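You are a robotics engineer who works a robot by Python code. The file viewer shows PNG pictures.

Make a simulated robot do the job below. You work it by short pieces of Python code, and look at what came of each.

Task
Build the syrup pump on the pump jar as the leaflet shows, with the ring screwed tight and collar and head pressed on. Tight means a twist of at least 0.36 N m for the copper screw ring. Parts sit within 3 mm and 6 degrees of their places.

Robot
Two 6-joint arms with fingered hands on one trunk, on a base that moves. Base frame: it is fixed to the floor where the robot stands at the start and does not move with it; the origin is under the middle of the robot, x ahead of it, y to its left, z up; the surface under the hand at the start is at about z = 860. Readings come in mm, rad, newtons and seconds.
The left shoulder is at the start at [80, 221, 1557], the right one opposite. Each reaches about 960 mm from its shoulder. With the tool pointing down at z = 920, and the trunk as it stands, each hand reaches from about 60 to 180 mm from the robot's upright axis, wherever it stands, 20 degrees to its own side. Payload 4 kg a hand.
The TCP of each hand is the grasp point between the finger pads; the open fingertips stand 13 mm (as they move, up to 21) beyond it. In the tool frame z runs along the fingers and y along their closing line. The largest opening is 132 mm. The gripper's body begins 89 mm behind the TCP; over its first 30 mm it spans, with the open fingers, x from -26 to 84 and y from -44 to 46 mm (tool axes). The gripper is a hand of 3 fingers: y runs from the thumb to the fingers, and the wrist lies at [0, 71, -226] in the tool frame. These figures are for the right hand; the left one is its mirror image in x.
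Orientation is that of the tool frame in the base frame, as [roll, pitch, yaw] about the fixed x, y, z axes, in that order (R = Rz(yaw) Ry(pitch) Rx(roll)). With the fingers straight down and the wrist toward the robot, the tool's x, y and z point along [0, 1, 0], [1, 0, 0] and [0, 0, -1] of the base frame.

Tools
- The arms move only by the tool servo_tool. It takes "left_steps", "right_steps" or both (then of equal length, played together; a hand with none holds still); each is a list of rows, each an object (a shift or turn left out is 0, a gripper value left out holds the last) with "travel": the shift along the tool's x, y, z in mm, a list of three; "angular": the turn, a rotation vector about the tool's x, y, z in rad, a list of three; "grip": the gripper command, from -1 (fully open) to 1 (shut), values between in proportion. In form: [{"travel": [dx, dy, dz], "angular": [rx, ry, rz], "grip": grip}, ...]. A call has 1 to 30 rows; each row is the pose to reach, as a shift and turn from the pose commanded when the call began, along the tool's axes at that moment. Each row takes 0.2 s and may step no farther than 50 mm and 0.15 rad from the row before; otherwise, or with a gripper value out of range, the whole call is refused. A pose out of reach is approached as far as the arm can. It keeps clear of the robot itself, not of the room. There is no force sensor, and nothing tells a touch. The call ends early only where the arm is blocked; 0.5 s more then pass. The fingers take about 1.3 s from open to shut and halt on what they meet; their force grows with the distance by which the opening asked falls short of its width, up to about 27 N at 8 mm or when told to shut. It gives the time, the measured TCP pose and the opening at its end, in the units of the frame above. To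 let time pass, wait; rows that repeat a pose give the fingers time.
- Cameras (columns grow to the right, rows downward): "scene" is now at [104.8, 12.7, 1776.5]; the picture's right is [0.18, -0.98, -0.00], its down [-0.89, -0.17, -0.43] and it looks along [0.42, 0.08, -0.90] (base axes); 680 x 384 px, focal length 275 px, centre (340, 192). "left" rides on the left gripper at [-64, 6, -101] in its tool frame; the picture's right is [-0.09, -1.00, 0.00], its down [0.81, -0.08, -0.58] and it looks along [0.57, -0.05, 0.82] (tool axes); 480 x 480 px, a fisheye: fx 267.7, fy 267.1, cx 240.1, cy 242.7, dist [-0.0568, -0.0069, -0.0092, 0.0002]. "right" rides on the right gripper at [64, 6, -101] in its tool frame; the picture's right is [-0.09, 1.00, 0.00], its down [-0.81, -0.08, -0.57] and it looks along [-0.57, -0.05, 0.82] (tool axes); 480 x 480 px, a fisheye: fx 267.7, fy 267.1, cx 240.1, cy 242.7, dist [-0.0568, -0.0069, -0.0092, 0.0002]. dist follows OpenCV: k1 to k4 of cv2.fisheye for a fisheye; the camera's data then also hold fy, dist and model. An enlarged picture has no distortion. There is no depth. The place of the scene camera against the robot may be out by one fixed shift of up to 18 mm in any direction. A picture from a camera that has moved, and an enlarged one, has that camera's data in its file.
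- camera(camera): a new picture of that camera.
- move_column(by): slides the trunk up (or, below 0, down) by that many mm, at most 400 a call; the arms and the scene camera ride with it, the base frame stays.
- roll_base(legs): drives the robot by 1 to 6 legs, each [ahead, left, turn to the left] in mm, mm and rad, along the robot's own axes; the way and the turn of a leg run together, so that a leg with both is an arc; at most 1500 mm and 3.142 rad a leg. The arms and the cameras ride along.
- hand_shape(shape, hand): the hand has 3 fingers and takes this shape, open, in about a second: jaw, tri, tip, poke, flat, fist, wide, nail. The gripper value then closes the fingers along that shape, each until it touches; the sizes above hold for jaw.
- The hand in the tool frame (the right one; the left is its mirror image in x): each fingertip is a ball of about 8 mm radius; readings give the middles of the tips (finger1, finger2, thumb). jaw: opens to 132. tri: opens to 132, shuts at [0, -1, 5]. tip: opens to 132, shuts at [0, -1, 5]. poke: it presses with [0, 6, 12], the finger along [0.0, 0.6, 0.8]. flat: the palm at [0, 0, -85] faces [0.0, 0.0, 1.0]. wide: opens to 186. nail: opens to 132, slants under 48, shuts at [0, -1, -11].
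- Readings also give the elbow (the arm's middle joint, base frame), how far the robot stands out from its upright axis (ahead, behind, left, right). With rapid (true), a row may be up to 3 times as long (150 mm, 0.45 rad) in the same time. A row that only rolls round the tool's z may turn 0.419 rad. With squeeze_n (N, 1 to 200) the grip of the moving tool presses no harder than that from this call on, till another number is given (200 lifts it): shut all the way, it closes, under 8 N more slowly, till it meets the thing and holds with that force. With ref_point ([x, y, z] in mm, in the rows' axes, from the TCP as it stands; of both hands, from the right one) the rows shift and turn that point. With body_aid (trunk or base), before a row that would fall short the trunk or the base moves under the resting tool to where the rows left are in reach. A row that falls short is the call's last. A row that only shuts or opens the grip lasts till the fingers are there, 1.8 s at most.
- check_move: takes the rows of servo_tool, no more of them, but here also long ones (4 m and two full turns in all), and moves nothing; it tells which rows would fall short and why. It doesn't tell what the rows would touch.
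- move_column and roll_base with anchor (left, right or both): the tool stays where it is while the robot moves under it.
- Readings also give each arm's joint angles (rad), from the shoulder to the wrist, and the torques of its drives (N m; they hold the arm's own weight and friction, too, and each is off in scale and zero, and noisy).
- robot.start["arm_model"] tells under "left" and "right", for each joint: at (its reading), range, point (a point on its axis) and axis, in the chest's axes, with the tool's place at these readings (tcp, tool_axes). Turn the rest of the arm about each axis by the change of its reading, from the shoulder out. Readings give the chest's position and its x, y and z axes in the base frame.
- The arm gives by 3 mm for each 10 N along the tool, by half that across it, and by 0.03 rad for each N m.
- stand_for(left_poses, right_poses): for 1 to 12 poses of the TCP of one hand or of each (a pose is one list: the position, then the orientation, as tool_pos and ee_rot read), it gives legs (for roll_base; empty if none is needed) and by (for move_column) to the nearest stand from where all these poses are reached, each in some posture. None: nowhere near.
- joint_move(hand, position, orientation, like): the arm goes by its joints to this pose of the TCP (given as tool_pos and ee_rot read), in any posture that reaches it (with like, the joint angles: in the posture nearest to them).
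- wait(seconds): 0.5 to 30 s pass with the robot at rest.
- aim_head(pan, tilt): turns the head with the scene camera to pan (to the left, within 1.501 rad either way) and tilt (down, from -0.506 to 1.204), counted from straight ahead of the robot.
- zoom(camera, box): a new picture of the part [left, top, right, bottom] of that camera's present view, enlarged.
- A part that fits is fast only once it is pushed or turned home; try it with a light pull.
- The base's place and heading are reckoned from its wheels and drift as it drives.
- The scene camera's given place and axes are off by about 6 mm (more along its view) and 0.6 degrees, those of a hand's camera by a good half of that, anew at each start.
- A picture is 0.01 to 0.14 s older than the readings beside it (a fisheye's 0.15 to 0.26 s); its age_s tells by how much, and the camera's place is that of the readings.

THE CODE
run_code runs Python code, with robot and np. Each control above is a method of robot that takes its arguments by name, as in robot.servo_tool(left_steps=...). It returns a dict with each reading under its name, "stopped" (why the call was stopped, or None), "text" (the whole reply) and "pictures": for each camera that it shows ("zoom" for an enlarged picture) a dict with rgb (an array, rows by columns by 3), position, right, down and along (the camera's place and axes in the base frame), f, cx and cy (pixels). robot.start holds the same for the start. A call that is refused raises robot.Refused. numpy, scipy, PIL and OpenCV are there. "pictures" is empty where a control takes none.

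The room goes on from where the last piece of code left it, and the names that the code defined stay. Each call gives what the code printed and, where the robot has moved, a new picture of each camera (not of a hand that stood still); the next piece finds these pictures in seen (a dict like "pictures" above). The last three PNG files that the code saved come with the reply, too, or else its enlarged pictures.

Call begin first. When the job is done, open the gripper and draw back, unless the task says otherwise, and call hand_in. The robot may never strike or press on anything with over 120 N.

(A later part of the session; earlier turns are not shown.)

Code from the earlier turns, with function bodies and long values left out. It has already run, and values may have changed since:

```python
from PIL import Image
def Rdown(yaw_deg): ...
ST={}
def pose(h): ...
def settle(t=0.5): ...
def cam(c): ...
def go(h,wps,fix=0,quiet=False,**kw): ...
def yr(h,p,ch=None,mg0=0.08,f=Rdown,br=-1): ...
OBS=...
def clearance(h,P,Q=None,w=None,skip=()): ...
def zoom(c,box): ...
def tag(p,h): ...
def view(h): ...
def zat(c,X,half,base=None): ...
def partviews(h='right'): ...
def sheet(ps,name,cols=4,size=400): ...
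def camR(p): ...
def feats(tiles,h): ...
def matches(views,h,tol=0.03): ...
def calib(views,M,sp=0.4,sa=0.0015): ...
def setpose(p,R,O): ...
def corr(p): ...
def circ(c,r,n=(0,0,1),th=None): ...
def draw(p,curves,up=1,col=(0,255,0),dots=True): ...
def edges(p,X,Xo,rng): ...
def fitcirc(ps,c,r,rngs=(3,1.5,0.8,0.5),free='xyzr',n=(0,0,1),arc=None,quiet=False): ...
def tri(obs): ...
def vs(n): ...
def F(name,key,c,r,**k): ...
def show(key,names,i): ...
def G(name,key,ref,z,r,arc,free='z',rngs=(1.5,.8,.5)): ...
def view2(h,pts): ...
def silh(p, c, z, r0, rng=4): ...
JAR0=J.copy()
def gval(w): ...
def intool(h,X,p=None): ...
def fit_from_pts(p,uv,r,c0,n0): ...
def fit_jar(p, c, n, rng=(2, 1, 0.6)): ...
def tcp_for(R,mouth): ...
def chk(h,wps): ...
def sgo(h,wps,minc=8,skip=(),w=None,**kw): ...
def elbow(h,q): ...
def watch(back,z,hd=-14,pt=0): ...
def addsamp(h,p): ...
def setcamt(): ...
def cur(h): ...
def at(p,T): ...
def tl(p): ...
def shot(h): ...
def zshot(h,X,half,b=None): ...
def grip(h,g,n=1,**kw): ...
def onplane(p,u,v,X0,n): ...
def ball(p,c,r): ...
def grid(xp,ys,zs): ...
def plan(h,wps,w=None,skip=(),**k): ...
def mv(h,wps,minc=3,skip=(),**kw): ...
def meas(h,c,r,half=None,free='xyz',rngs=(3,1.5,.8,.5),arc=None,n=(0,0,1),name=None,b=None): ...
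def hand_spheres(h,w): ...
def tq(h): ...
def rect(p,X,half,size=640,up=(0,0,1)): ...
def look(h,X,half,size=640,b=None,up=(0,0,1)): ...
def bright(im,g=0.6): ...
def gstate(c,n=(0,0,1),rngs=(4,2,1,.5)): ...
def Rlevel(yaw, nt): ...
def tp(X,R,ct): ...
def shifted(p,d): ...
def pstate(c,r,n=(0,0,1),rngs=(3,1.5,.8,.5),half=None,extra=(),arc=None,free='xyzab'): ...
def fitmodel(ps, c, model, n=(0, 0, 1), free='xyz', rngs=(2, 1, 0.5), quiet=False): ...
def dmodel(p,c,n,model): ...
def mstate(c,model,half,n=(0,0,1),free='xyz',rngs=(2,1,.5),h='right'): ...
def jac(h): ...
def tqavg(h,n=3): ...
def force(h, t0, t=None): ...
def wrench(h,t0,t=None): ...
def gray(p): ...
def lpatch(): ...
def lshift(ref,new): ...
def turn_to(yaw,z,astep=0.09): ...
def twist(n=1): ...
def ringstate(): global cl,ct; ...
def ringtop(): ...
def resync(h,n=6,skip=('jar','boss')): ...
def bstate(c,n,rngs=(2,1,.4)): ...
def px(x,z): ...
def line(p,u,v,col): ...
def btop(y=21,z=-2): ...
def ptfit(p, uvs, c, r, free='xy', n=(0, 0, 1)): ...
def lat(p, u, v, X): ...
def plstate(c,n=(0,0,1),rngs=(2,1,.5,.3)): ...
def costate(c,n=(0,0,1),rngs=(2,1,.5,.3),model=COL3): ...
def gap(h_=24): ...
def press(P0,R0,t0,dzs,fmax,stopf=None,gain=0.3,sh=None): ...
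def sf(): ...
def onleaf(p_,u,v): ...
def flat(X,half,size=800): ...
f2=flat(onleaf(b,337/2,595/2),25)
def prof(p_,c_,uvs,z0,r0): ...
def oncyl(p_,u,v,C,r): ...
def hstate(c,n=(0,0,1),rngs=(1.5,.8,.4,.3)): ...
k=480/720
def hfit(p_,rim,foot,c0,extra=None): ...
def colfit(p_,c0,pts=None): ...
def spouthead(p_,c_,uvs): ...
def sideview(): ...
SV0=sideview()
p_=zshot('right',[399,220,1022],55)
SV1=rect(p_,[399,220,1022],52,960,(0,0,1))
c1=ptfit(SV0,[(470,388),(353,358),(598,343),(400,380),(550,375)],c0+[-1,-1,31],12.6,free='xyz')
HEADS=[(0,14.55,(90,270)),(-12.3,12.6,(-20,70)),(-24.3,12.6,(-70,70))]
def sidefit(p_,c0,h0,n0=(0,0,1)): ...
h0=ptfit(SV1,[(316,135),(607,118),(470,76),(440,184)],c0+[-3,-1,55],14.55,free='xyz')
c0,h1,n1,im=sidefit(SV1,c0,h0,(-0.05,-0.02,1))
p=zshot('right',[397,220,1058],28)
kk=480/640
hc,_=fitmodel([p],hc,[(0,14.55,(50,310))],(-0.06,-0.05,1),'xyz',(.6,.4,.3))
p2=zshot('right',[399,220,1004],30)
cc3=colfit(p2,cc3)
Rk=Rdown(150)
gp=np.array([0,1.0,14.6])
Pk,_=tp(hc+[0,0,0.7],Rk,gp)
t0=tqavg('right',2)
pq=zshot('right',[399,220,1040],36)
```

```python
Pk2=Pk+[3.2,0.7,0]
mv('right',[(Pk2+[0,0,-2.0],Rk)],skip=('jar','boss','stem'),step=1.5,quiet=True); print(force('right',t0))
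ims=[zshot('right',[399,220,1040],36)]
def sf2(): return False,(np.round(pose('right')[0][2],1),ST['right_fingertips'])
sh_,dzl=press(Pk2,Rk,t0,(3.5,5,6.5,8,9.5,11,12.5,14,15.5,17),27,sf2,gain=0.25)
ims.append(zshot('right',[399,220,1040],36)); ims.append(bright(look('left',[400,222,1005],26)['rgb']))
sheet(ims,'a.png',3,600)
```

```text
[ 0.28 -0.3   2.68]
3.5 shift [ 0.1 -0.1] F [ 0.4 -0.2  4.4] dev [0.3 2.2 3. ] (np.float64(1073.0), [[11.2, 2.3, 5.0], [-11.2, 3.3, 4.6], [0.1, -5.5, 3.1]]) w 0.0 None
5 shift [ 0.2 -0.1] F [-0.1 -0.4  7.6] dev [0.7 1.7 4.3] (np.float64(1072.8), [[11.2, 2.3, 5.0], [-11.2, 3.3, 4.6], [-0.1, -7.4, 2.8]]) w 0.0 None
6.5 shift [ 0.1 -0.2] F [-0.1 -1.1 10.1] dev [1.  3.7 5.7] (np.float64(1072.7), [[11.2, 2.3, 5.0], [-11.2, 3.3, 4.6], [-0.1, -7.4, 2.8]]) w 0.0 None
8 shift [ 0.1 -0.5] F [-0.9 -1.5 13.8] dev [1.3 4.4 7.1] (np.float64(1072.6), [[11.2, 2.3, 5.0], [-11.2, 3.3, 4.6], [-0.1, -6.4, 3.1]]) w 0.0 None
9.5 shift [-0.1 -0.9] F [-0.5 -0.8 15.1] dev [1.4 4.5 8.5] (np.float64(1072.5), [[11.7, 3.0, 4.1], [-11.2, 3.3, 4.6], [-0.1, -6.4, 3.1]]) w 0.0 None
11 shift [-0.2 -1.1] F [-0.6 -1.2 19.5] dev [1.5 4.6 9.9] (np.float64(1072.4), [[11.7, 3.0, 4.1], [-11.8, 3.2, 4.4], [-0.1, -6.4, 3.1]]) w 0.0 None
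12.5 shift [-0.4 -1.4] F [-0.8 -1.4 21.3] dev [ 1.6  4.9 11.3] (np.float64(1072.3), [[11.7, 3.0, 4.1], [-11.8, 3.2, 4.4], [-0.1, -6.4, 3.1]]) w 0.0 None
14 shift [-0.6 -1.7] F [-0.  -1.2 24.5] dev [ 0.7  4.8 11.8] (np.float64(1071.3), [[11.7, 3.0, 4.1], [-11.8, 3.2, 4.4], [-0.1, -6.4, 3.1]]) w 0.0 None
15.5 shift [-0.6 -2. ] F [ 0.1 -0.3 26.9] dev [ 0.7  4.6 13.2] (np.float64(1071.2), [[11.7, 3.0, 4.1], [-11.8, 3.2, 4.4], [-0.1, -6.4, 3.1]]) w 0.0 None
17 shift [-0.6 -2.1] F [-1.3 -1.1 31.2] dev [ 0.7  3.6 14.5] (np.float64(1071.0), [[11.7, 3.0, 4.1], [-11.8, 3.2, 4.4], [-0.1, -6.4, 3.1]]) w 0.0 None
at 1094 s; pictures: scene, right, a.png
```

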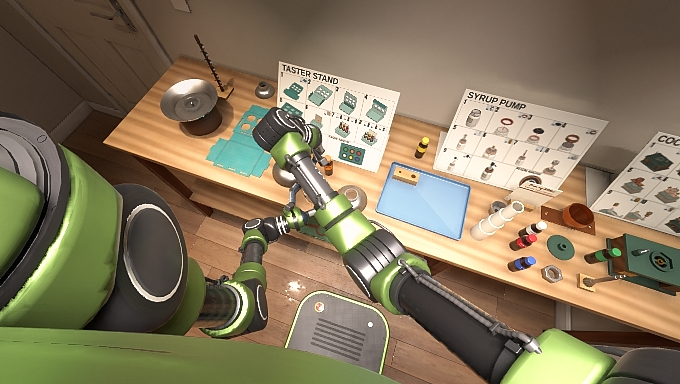

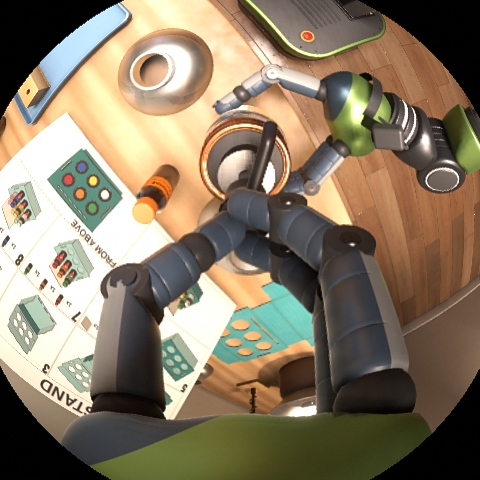

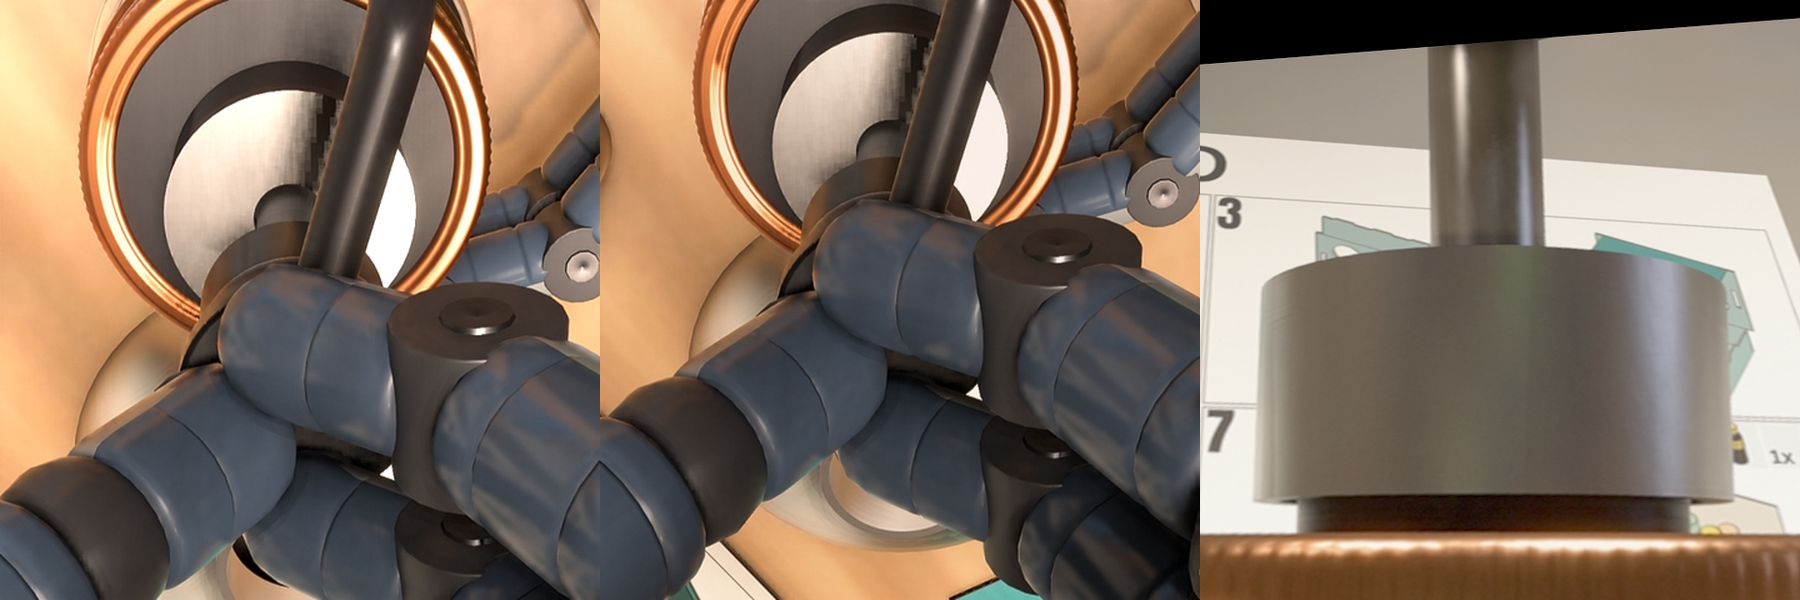

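```python
go('right',[(Pk2+[-0.4,-1.3,-11],Rk),(Pk2+[0,-0.2,-4],Rk),(Pk2+[0,0,0],Rk),(Pk2+[0,0,14],Rk)],sync=False,quiet=True,step=3)
def sideview():
    P,R=cur('right'); 
    mv('right',[(np.r_[P[:2],max(P[2],1090)],Rdown(150))],skip=('jar','boss','stem'),quiet=True); grip('right',gval(90),n=1,squeeze_n=200)
    mv('right',[(np.array([400,110,1085.]),Rdown(170)),(np.array([395,100,990.]),Rdown(172)),(np.array([395,100,1018.]),Rdown(172))],skip=('jar','boss'),quiet=True); settle()
    p_=zshot('right',[399,220,1022],55); return rect(p_,[399,220,1022],52,960,(0,0,1))
SV2=sideview(); sheet([bright(SV1['rgb']),bright(SV2['rgb'])],'a.png',2,900)
```

```text
at 1104 s; pictures: scene, right, a.png
```

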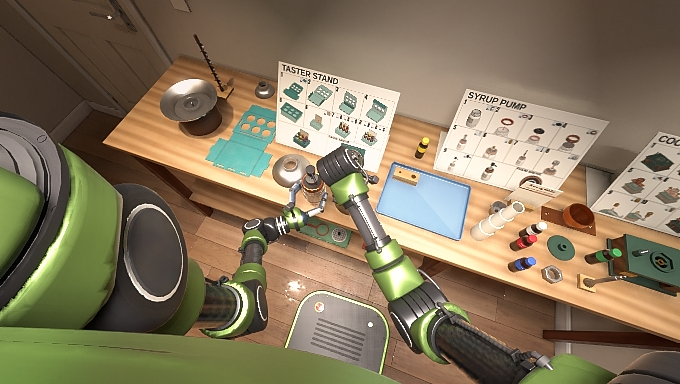

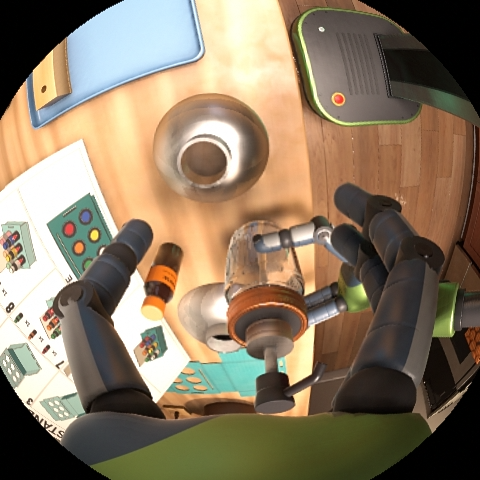

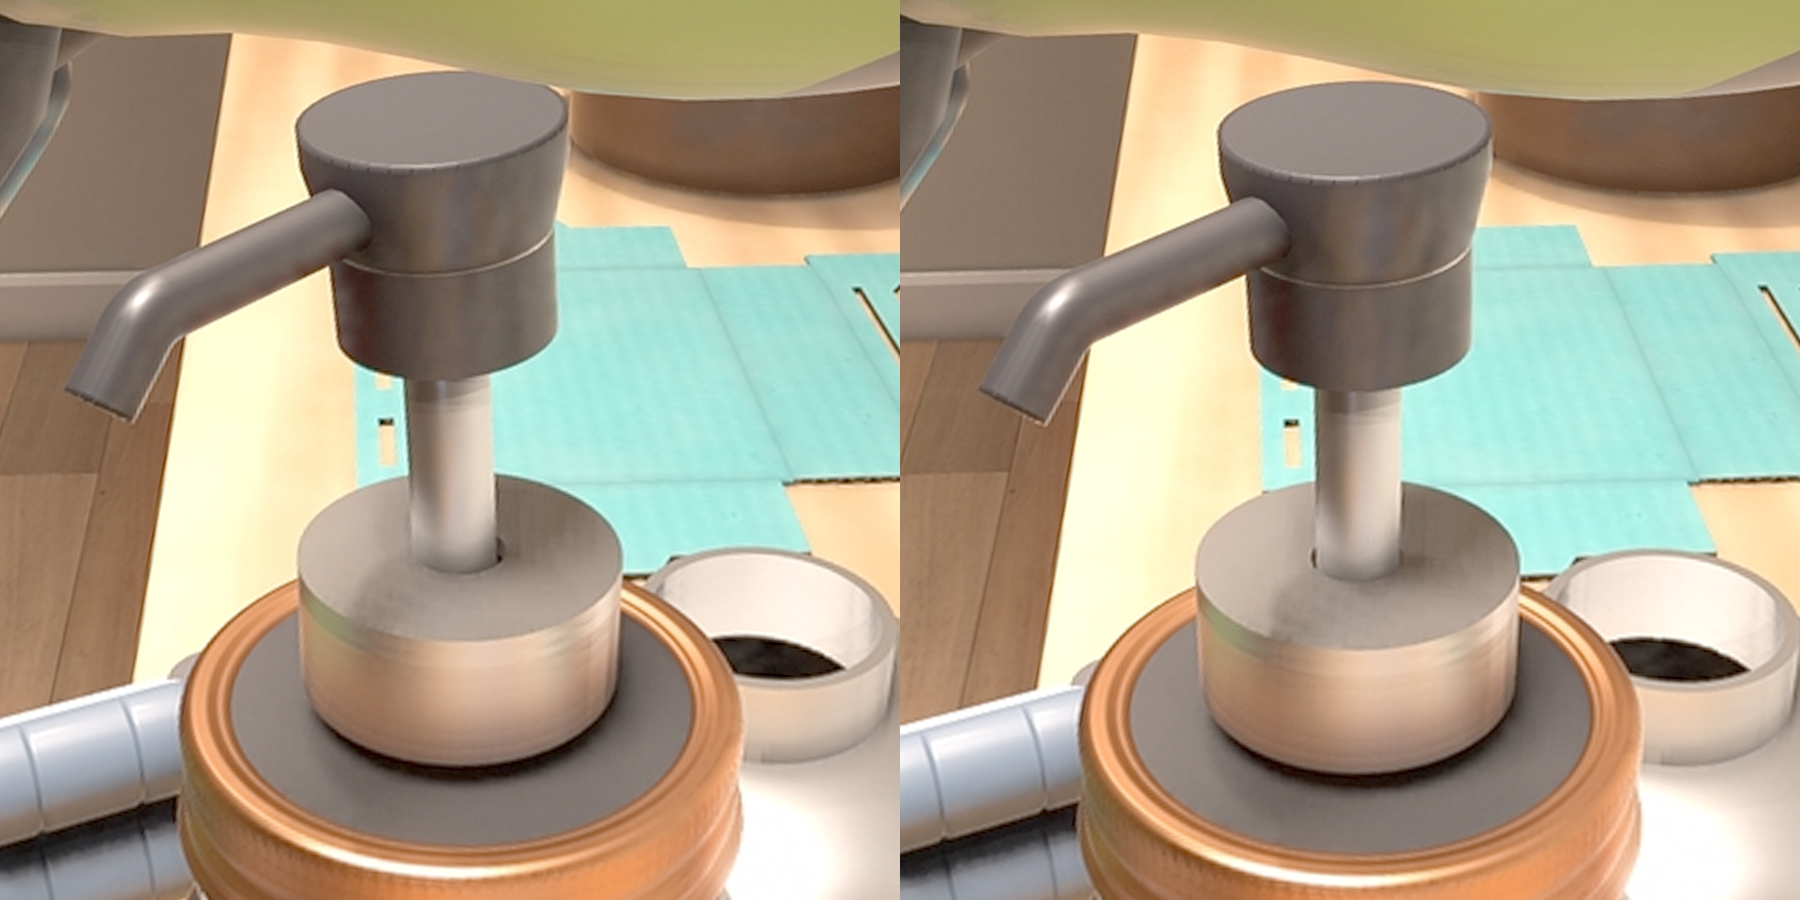

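```python
kk=960/900
c0=ptfit(SV2,[((u-900)*kk,v*kk) for u,v in ((1196,570),(1520,565),(1358,649),(1400,483))],c0,19.71,free='xz')
h0=ptfit(SV2,[((u-900)*kk,v*kk) for u,v in ((1217,133),(1493,127),(1355,82),(1355,185))],c0+[0,0,55],14.55,free='xz')
c0,h1,n1,im=sidefit(SV2,c0,h0)
# height with the head taken as on the axis
f1_=ptfit(SV2,[((u-900)*kk,v*kk) for u,v in ((1360,392),(1290,381),(1430,378))],c0+[0,0,30],12.6,free='xz'); print('foot on axis',f1_-c0)
Image.fromarray(np.hstack([np.array(Image.fromarray(np.array(im)).resize((900,900))),np.array(Image.fromarray(f2).resize((900,900),Image.LANCZOS))])).save('a.png')
```

```text
ptfit [ 400.23  223.36 1005.18] [-0.1  -0.01 -0.37 -0.31]
ptfit [ 399.88  223.36 1059.4 ] [0.27 0.33 2.26 2.74]
fit [ 400.2   223.07 1005.41] tilt [0. 0.] med 0.03 88
fit [ 399.24  217.59 1061.34] tilt [-2.1  -2.42] med 0.02 83
rim-collar [-0.97 -5.48 55.93] foot-collar [-0.08 -4.45 31.67]
ptfit [ 399.92  223.07 1034.35] [ 0.25 -0.16 -0.16]
foot on axis [-0.28  0.   28.94]
at 1104 s; pictures: a.png
```

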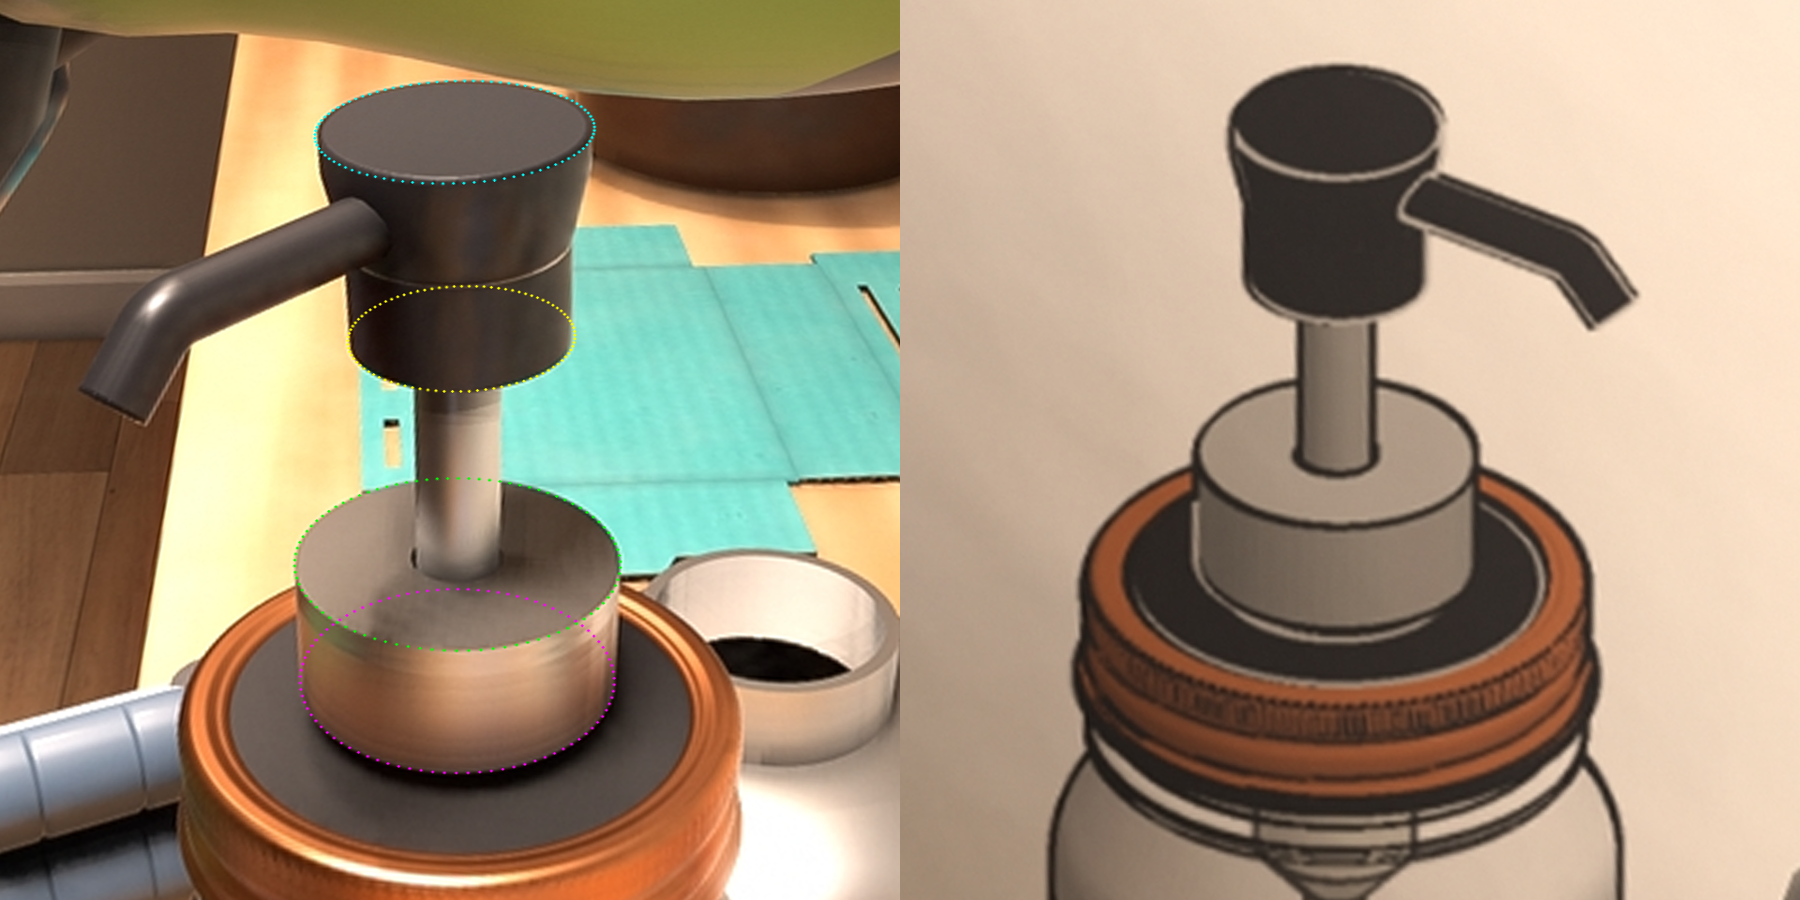

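```python
Rk=Rdown(135)
mv('right',[(np.array([398,110,1090.]),Rdown(165)),(np.array([399,220,1086.]),Rk)],quiet=True)
grip('right',gval(30),n=2); settle()
p=zshot('right',[399,220,1045],34); sheet([p],'b.png',1,720)
hc,_=fitmodel([p],[399.5,219.5,1058.5],[(0,14.55,(50,310))],(0,0,1),'xyz',(3,2,1,.6,.4,.3))
cc3=colfit(p,fitmodel([p],[400,220,1003.5],[(0,19.71,(-120,-35)),(0,19.71,(10,95))],free='xy',rngs=(3,2,1))[0]); print(hc-cc3)
sheet([draw(p,[circ(hc,14.55),circ(cc3,19.71)])],'a.png',1,720)
```

```text
fit [ 398.34  219.43 1059.68] tilt [0. 0.] med 0.03 64
fit [ 399.09  220.73 1003.5 ] tilt [0. 0.] med 0.04 53
fit [ 398.99  220.62 1004.19] tilt [0. 0.] med 0.01 49
[-0.64 -1.19 55.49]
at 1109 s; pictures: scene, right, b.png, a.png
```

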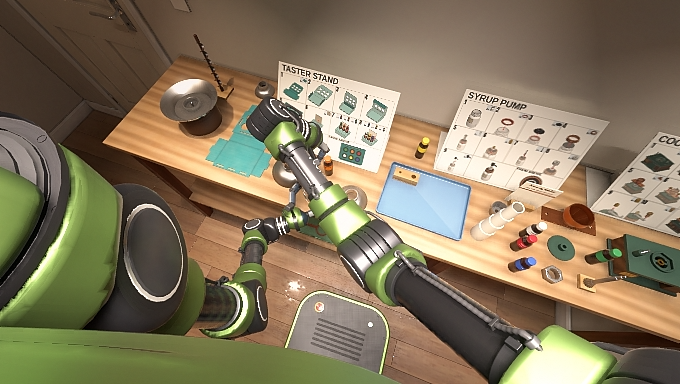

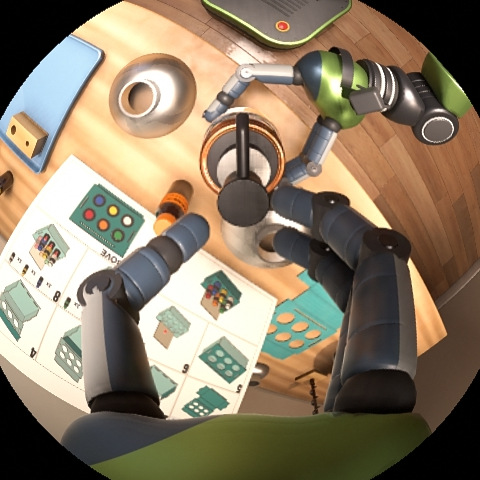

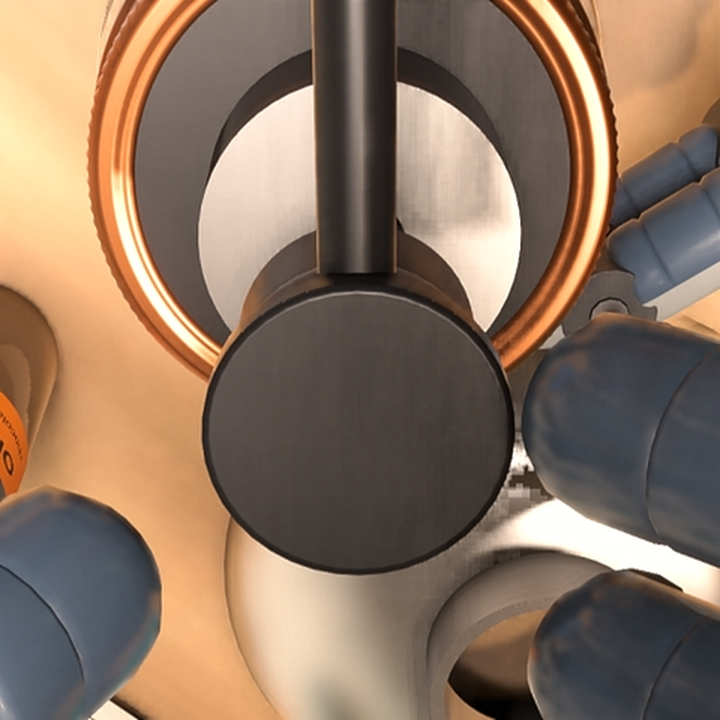

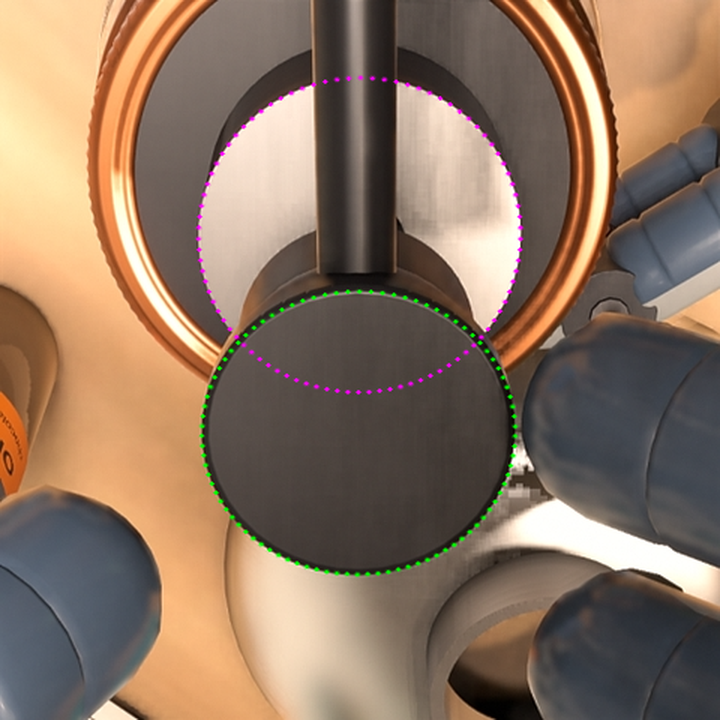

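```python
print(spouthead(p,hc,[(357*k,260*k,-6.5),(356*k,130*k,-8),(354*k,5*k,-10)]))
Pg,_=tp(hc,Rk,np.array([0.2,0.3,-3.0]))
mv('right',[(Pg+[0,0,8],Rk),(Pg,Rk)],skip=('jar','boss','stem'),quiet=True); settle()
p=zshot('right',hc-[0,0,8],28); hc2,_=fitmodel([p],hc,[(0,14.55,(50,310))],(0,0,1),'xyz',(2,1,.6,.4,.3)); print(intool('right',hc2,cur('right')))
Pg2,_=tp(hc2,Rk,np.array([0.2,0.3,-3.0]))
if np.linalg.norm((Pg2-Pg)[:2])>0.7: mv('right',[(np.r_[Pg2[:2],Pg[2]],Rk)],skip=('jar','boss','stem'),quiet=True)
grip('right',1,n=1,squeeze_n=4); grip('right',1,n=1,squeeze_n=7); settle()
P,R=cur('right'); t0=tqavg('right',2); ims=[bright(look('left',[400,222,1005],26)['rgb'])]
for dz_ in (1.5,3,4.5,6,7,8,9,10,11,12):
    mv('right',[(P+[0,0,dz_],R)],skip=('jar','boss','stem'),quiet=True); F_=force('right',t0); g_=gap(); print(dz_,F_,g_[:3],(pose('right')[0]-cur('right')[0]).round(1))
    if F_[2]<-3.5: break
ims.append(bright(look('left',[400,222,1005],26)['rgb'])); ims.append(zshot('right',[399,220,1045],34))
sheet(ims,'a.png',3,600)
```

```text
[(220.7, 15.0), (220.7, 26.2), (220.9, 36.1)]
fit [ 399.22  218.91 1058.74] tilt [0. 0.] med 0.05 60
[-0.05 -0.69 -2.06]
1.5 [ 0.23  0.16 -0.97] (np.float64(3.8), np.int64(477), np.int64(534)) [0.7 2.4 0.6]
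3 [ 0.07  0.06 -0.13] (np.float64(3.8), np.int64(477), np.int64(534)) [-0.3  2.7  0. ]
4.5 [ 0.11  0.1  -0.18] (np.float64(3.8), np.int64(477), np.int64(534)) [0.7 2.  0. ]
6 [-0.24  0.5  -0.99] (np.float64(3.8), np.int64(477), np.int64(534)) [1.2 2.9 0.3]
7 [ 0.39  0.5  -2.8 ] (np.float64(3.8), np.int64(477), np.int64(534)) [ 0.8  2.5 -0.5]
8 [ 0.47  0.3  -5.72] (np.float64(4.0), np.int64(477), np.int64(537)) [-1.7  1.6 -1.7]
at 1121 s; pictures: scene, right, a.png
```

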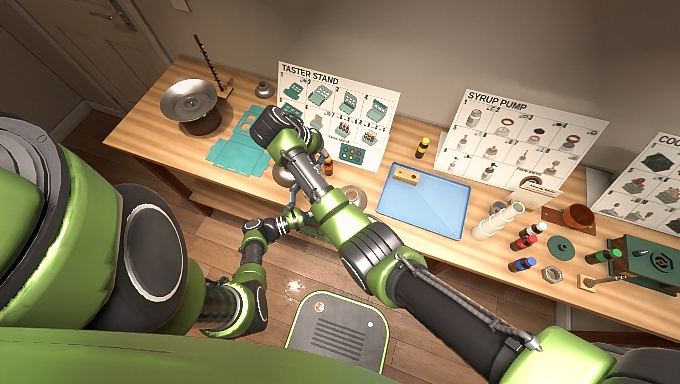

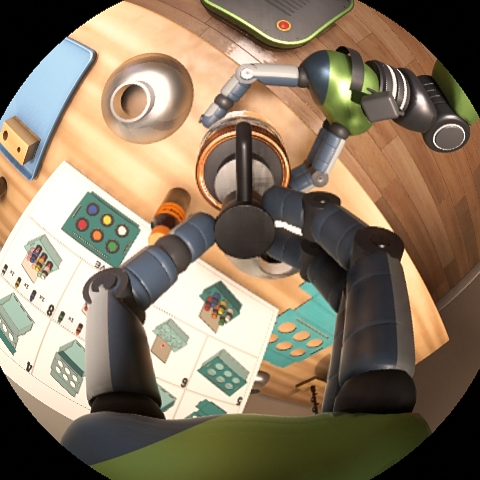

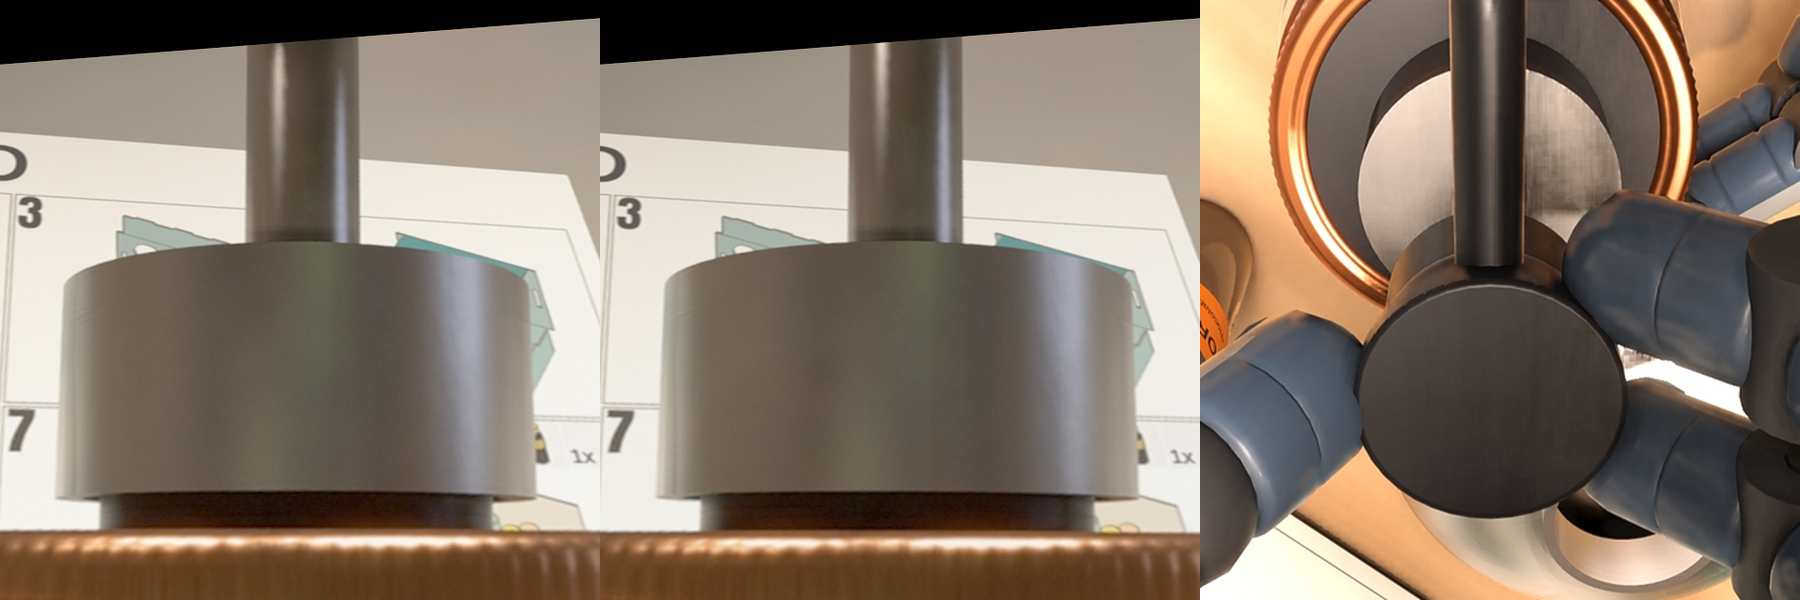

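```python
mv('right',[(P+[0,0,2],R)],skip=('jar','boss','stem'),step=3,quiet=True)
p=zshot('right',[399,220,1045],34); T=cur('right')
hc2,_=fitmodel([p],T[0]+T[1]@[0.2,0.3,-2.5],[(0,14.55,(50,310))],(0,0,1),'xyz',(2,1,.6,.4,.3))
cc3=colfit(p,fitmodel([p],cc3,[(0,19.71,(-120,-35)),(0,19.71,(10,95))],free='xy',rngs=(3,2,1))[0]); d_=hc2-cc3; print(d_)
Pn=P-np.r_[np.clip(d_[:2],-1.5,1.5)*0.7,0]
mv('right',[(Pn+[0,0,1.2],R)],skip=('jar','boss','stem'),quiet=True); t0=tqavg('right',2)
for dz_ in (0,1,2,3):
    mv('right',[(Pn+[0,0,-dz_],R)],skip=('jar','boss','stem'),quiet=True); F_=force('right',t0); print(dz_,F_)
    if F_[2]>2.5: break
mv('right',[(Pn+[0,0,-dz_+1],R)],skip=('jar','boss','stem'),quiet=True)
grip('right',gval(24),n=2); grip('right',gval(40),n=2); settle()
mv('right',[(Pn+[0,0,28],R)],skip=('jar','boss','stem'),step=10,quiet=True); settle(2)
p=zshot('right',[399,220,1045],34)
hc,_=fitmodel([p],hc2-[0,0,2],[(0,14.55,(50,310))],(0,0,1),'xyz',(3,2,1,.6,.4,.3))
cc3=colfit(p,fitmodel([p],cc3,[(0,19.71,(-120,-35)),(0,19.71,(10,95))],free='xy',rngs=(3,2,1))[0]); print(hc-cc3)
print(spouthead(p,hc,[(357*k,260*k,-6.5),(356*k,130*k,-8),(354*k,5*k,-10)]))
sheet([draw(p,[circ(hc,14.55),circ(cc3,19.71)]),bright(look('left',[400,222,1005],26)['rgb'])],'a.png',2,720)
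```

```text
fit [ 400.21  219.85 1060.17] tilt [0. 0.] med 0.02 60
fit [ 400.68  220.04 1004.19] tilt [0. 0.] med 0.03 45
fit [ 400.79  220.13 1003.64] tilt [0. 0.] med 0.01 36
[-0.59 -0.28 56.53]
0 [-0.22  0.33 -0.24]
1 [-0.19 -0.05  0.78]
2 [-0.38 -0.1   2.93]
fit [ 400.11  219.85 1059.77] tilt [0. 0.] med 0.04 67
fit [ 400.61  220.74 1003.64] tilt [0. 0.] med 0.02 54
fit [ 400.55  220.67 1004.07] tilt [0. 0.] med 0.01 49
[-0.45 -0.82 55.7 ]
[(217.7, 16.7), (219.0, 27.9), (219.7, 37.8)]
at 1134 s; pictures: scene, right, a.png
```

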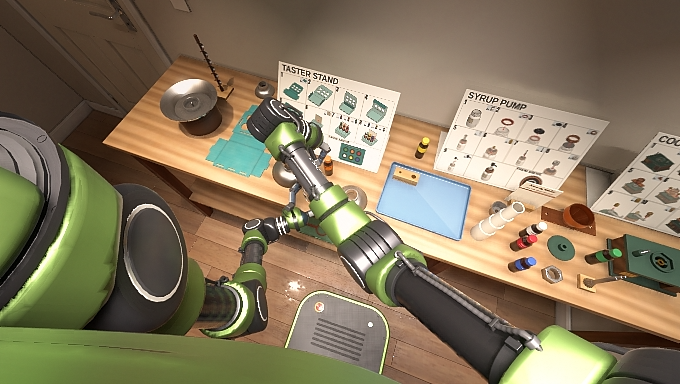

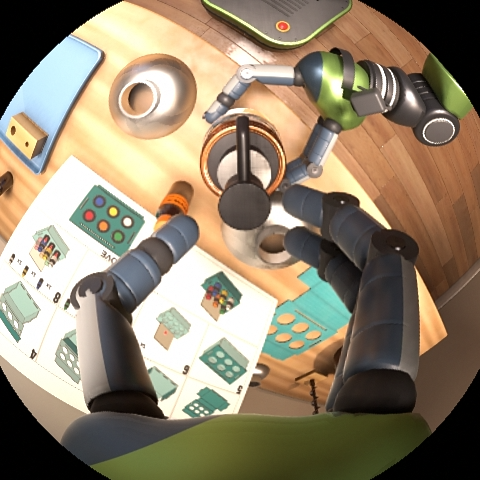

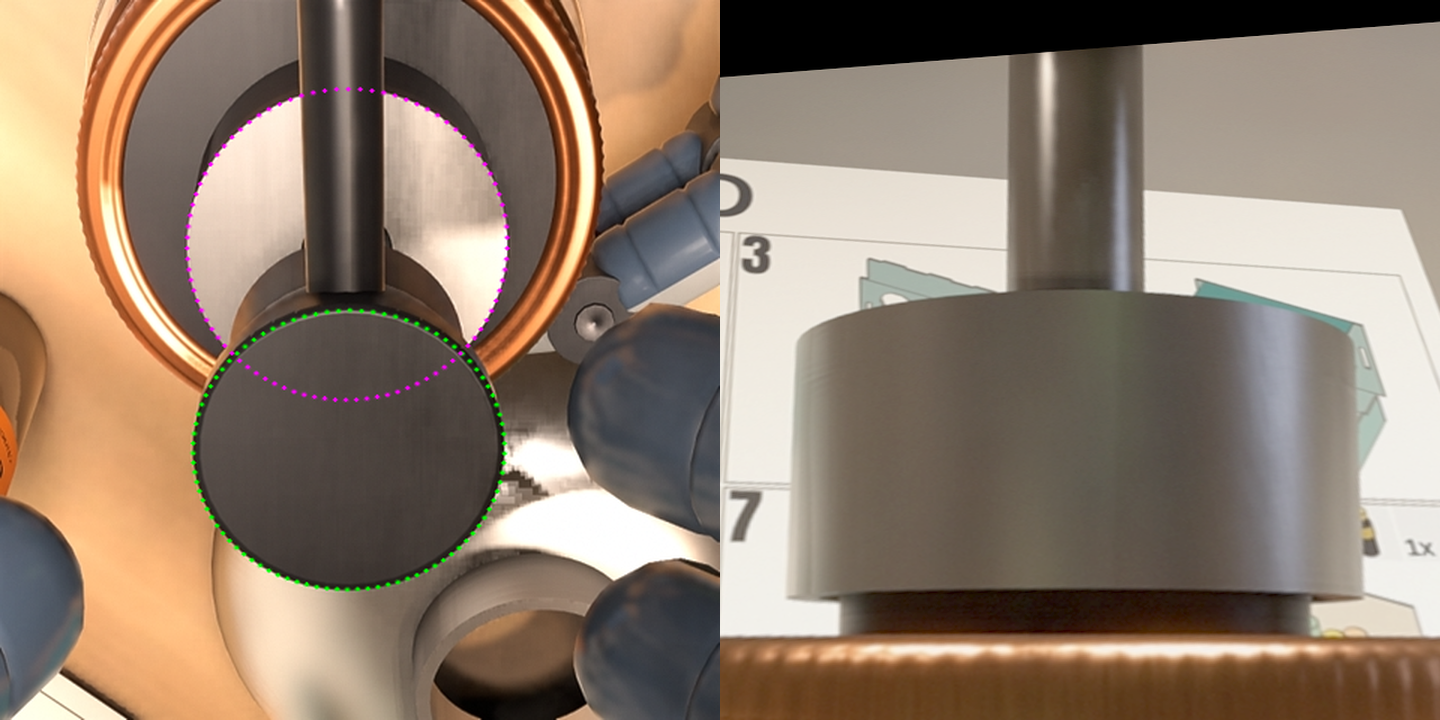

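```python
P,R=cur('right')
mv('right',[(P+[0,0,20],Rdown(145)),(np.array([400,60,1110.]),Rdown(150)),(np.array([380,-130,1110.]),Rdown(130))],skip=('jar','boss'),quiet=True); grip('right',-1,n=1,squeeze_n=200); settle()
p=cam('scene'); Image.fromarray(p['rgb']).resize((1360,768),Image.LANCZOS).save('a.png')
z=robot.zoom(camera='scene',box=[150,60,390,230])['pictures']['zoom']; Image.fromarray(z['rgb']).resize((1200,int(1200*z['rgb'].shape[0]/z['rgb'].shape[1])),Image.LANCZOS).save('b.png')
s0=robot.start['pictures']['scene']; Image.fromarray(s0['rgb']).resize((1360,768),Image.LANCZOS).save('c.png')
print(cur('left'), ST['left_gripper_width'], JAR0)
```

```text
(array([397.55, 221.36, 922.  ]), array([[ 0.  ,  0.24,  0.97],
       [ 0.  ,  0.97, -0.24],
       [-1.  ,  0.  ,  0.  ]])) 69.8 [603.58 573.07 979.58  31.65   0.     0.  ]
at 1140 s; pictures: scene, right, a.png, b.png, c.png
```

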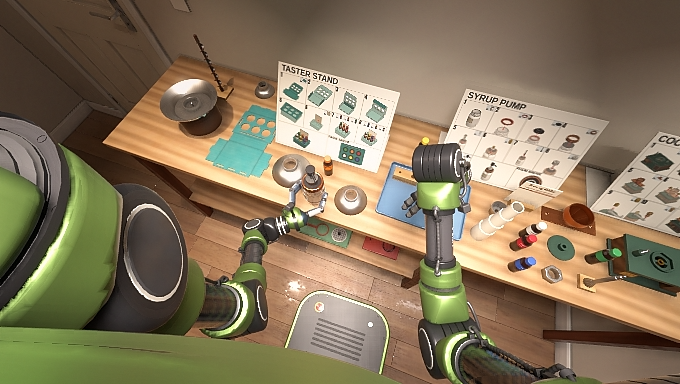

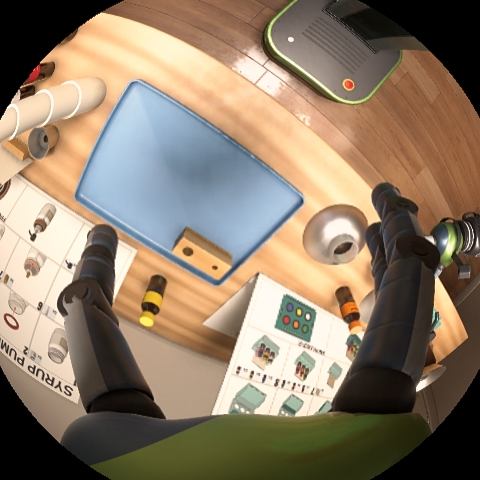

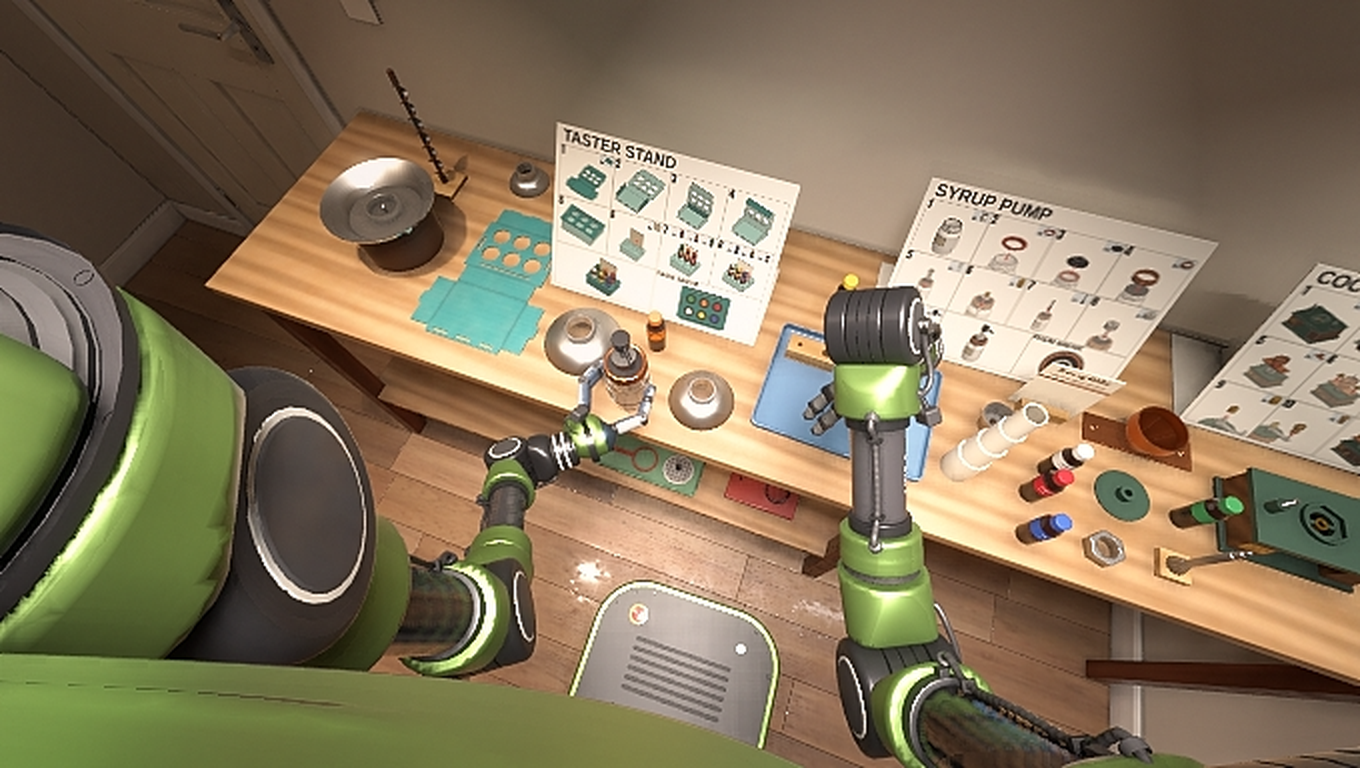

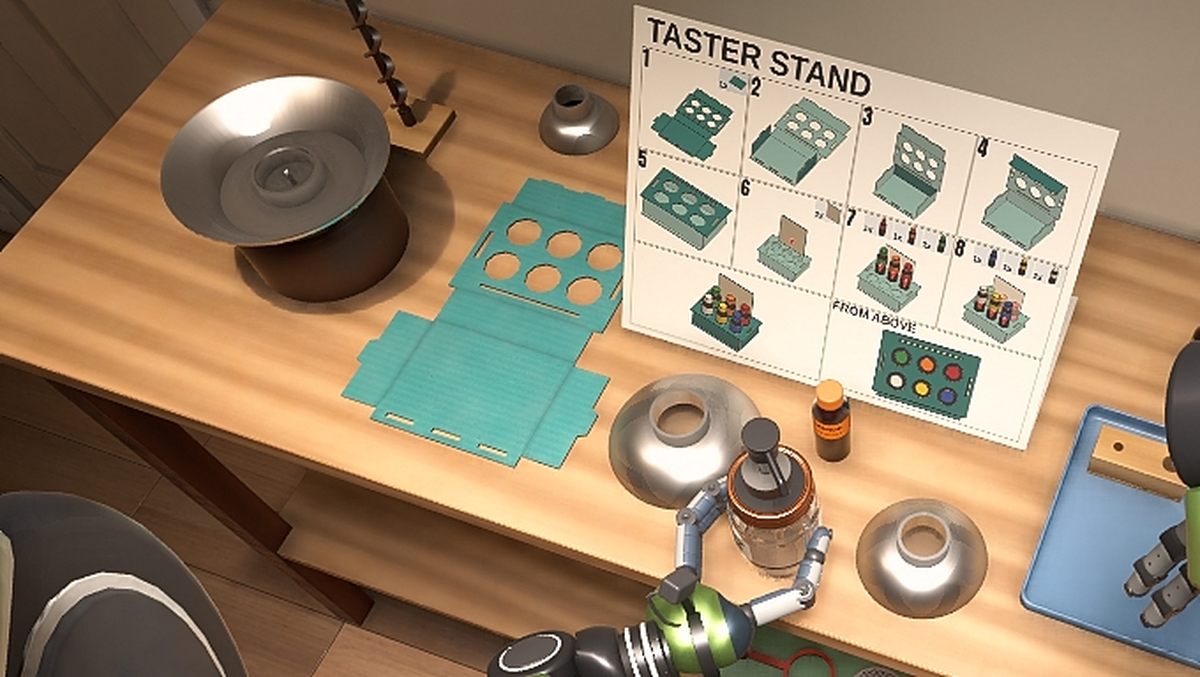

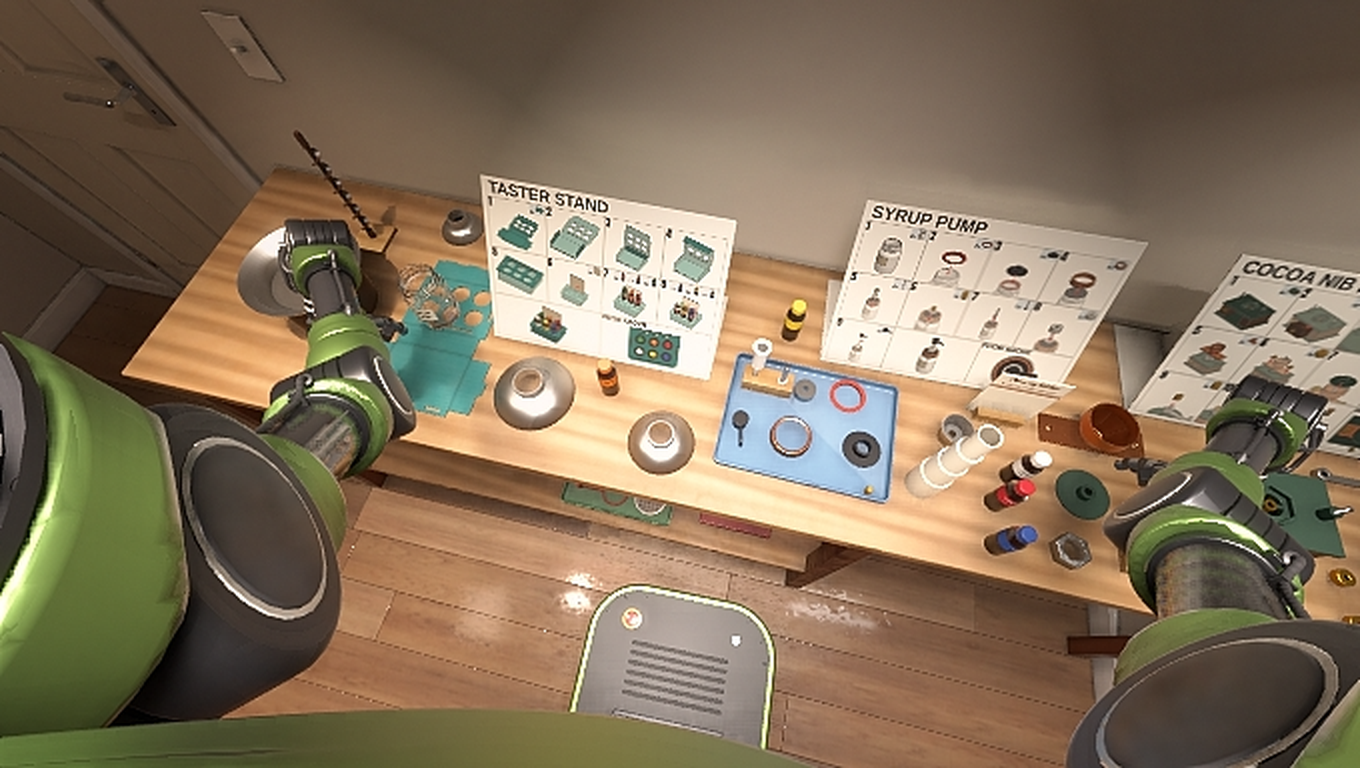

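```python
OBS['spout']=(372,197,22,1056)
for w in (74,80,90,104):
    grip('left',gval(w),n=2)
settle()
P,R=cur('left')
wps=[(P-R[:,2]*60,R),(P-R[:,2]*62+[0,0,40],R)]
print(plan('left',wps,skip=()))
mv('left',wps[:1],skip=('jar','boss','stem','spout'),step=10,quiet=True,minc=0)
p=shot('left'); Image.fromarray(p['rgb']).resize((960,960),Image.LANCZOS).save('a.png')
```

```text
{'ok': True, 'margin': 0.31, 'jump': 0.05, 'q': array([ 0.78, -0.3 ,  1.32,  1.49, -1.7 , -0.56]), 'clear': {'spout': 0, 'jar': 12, 'funnel1': 21}}
at 1146 s; pictures: scene, left, a.png
```

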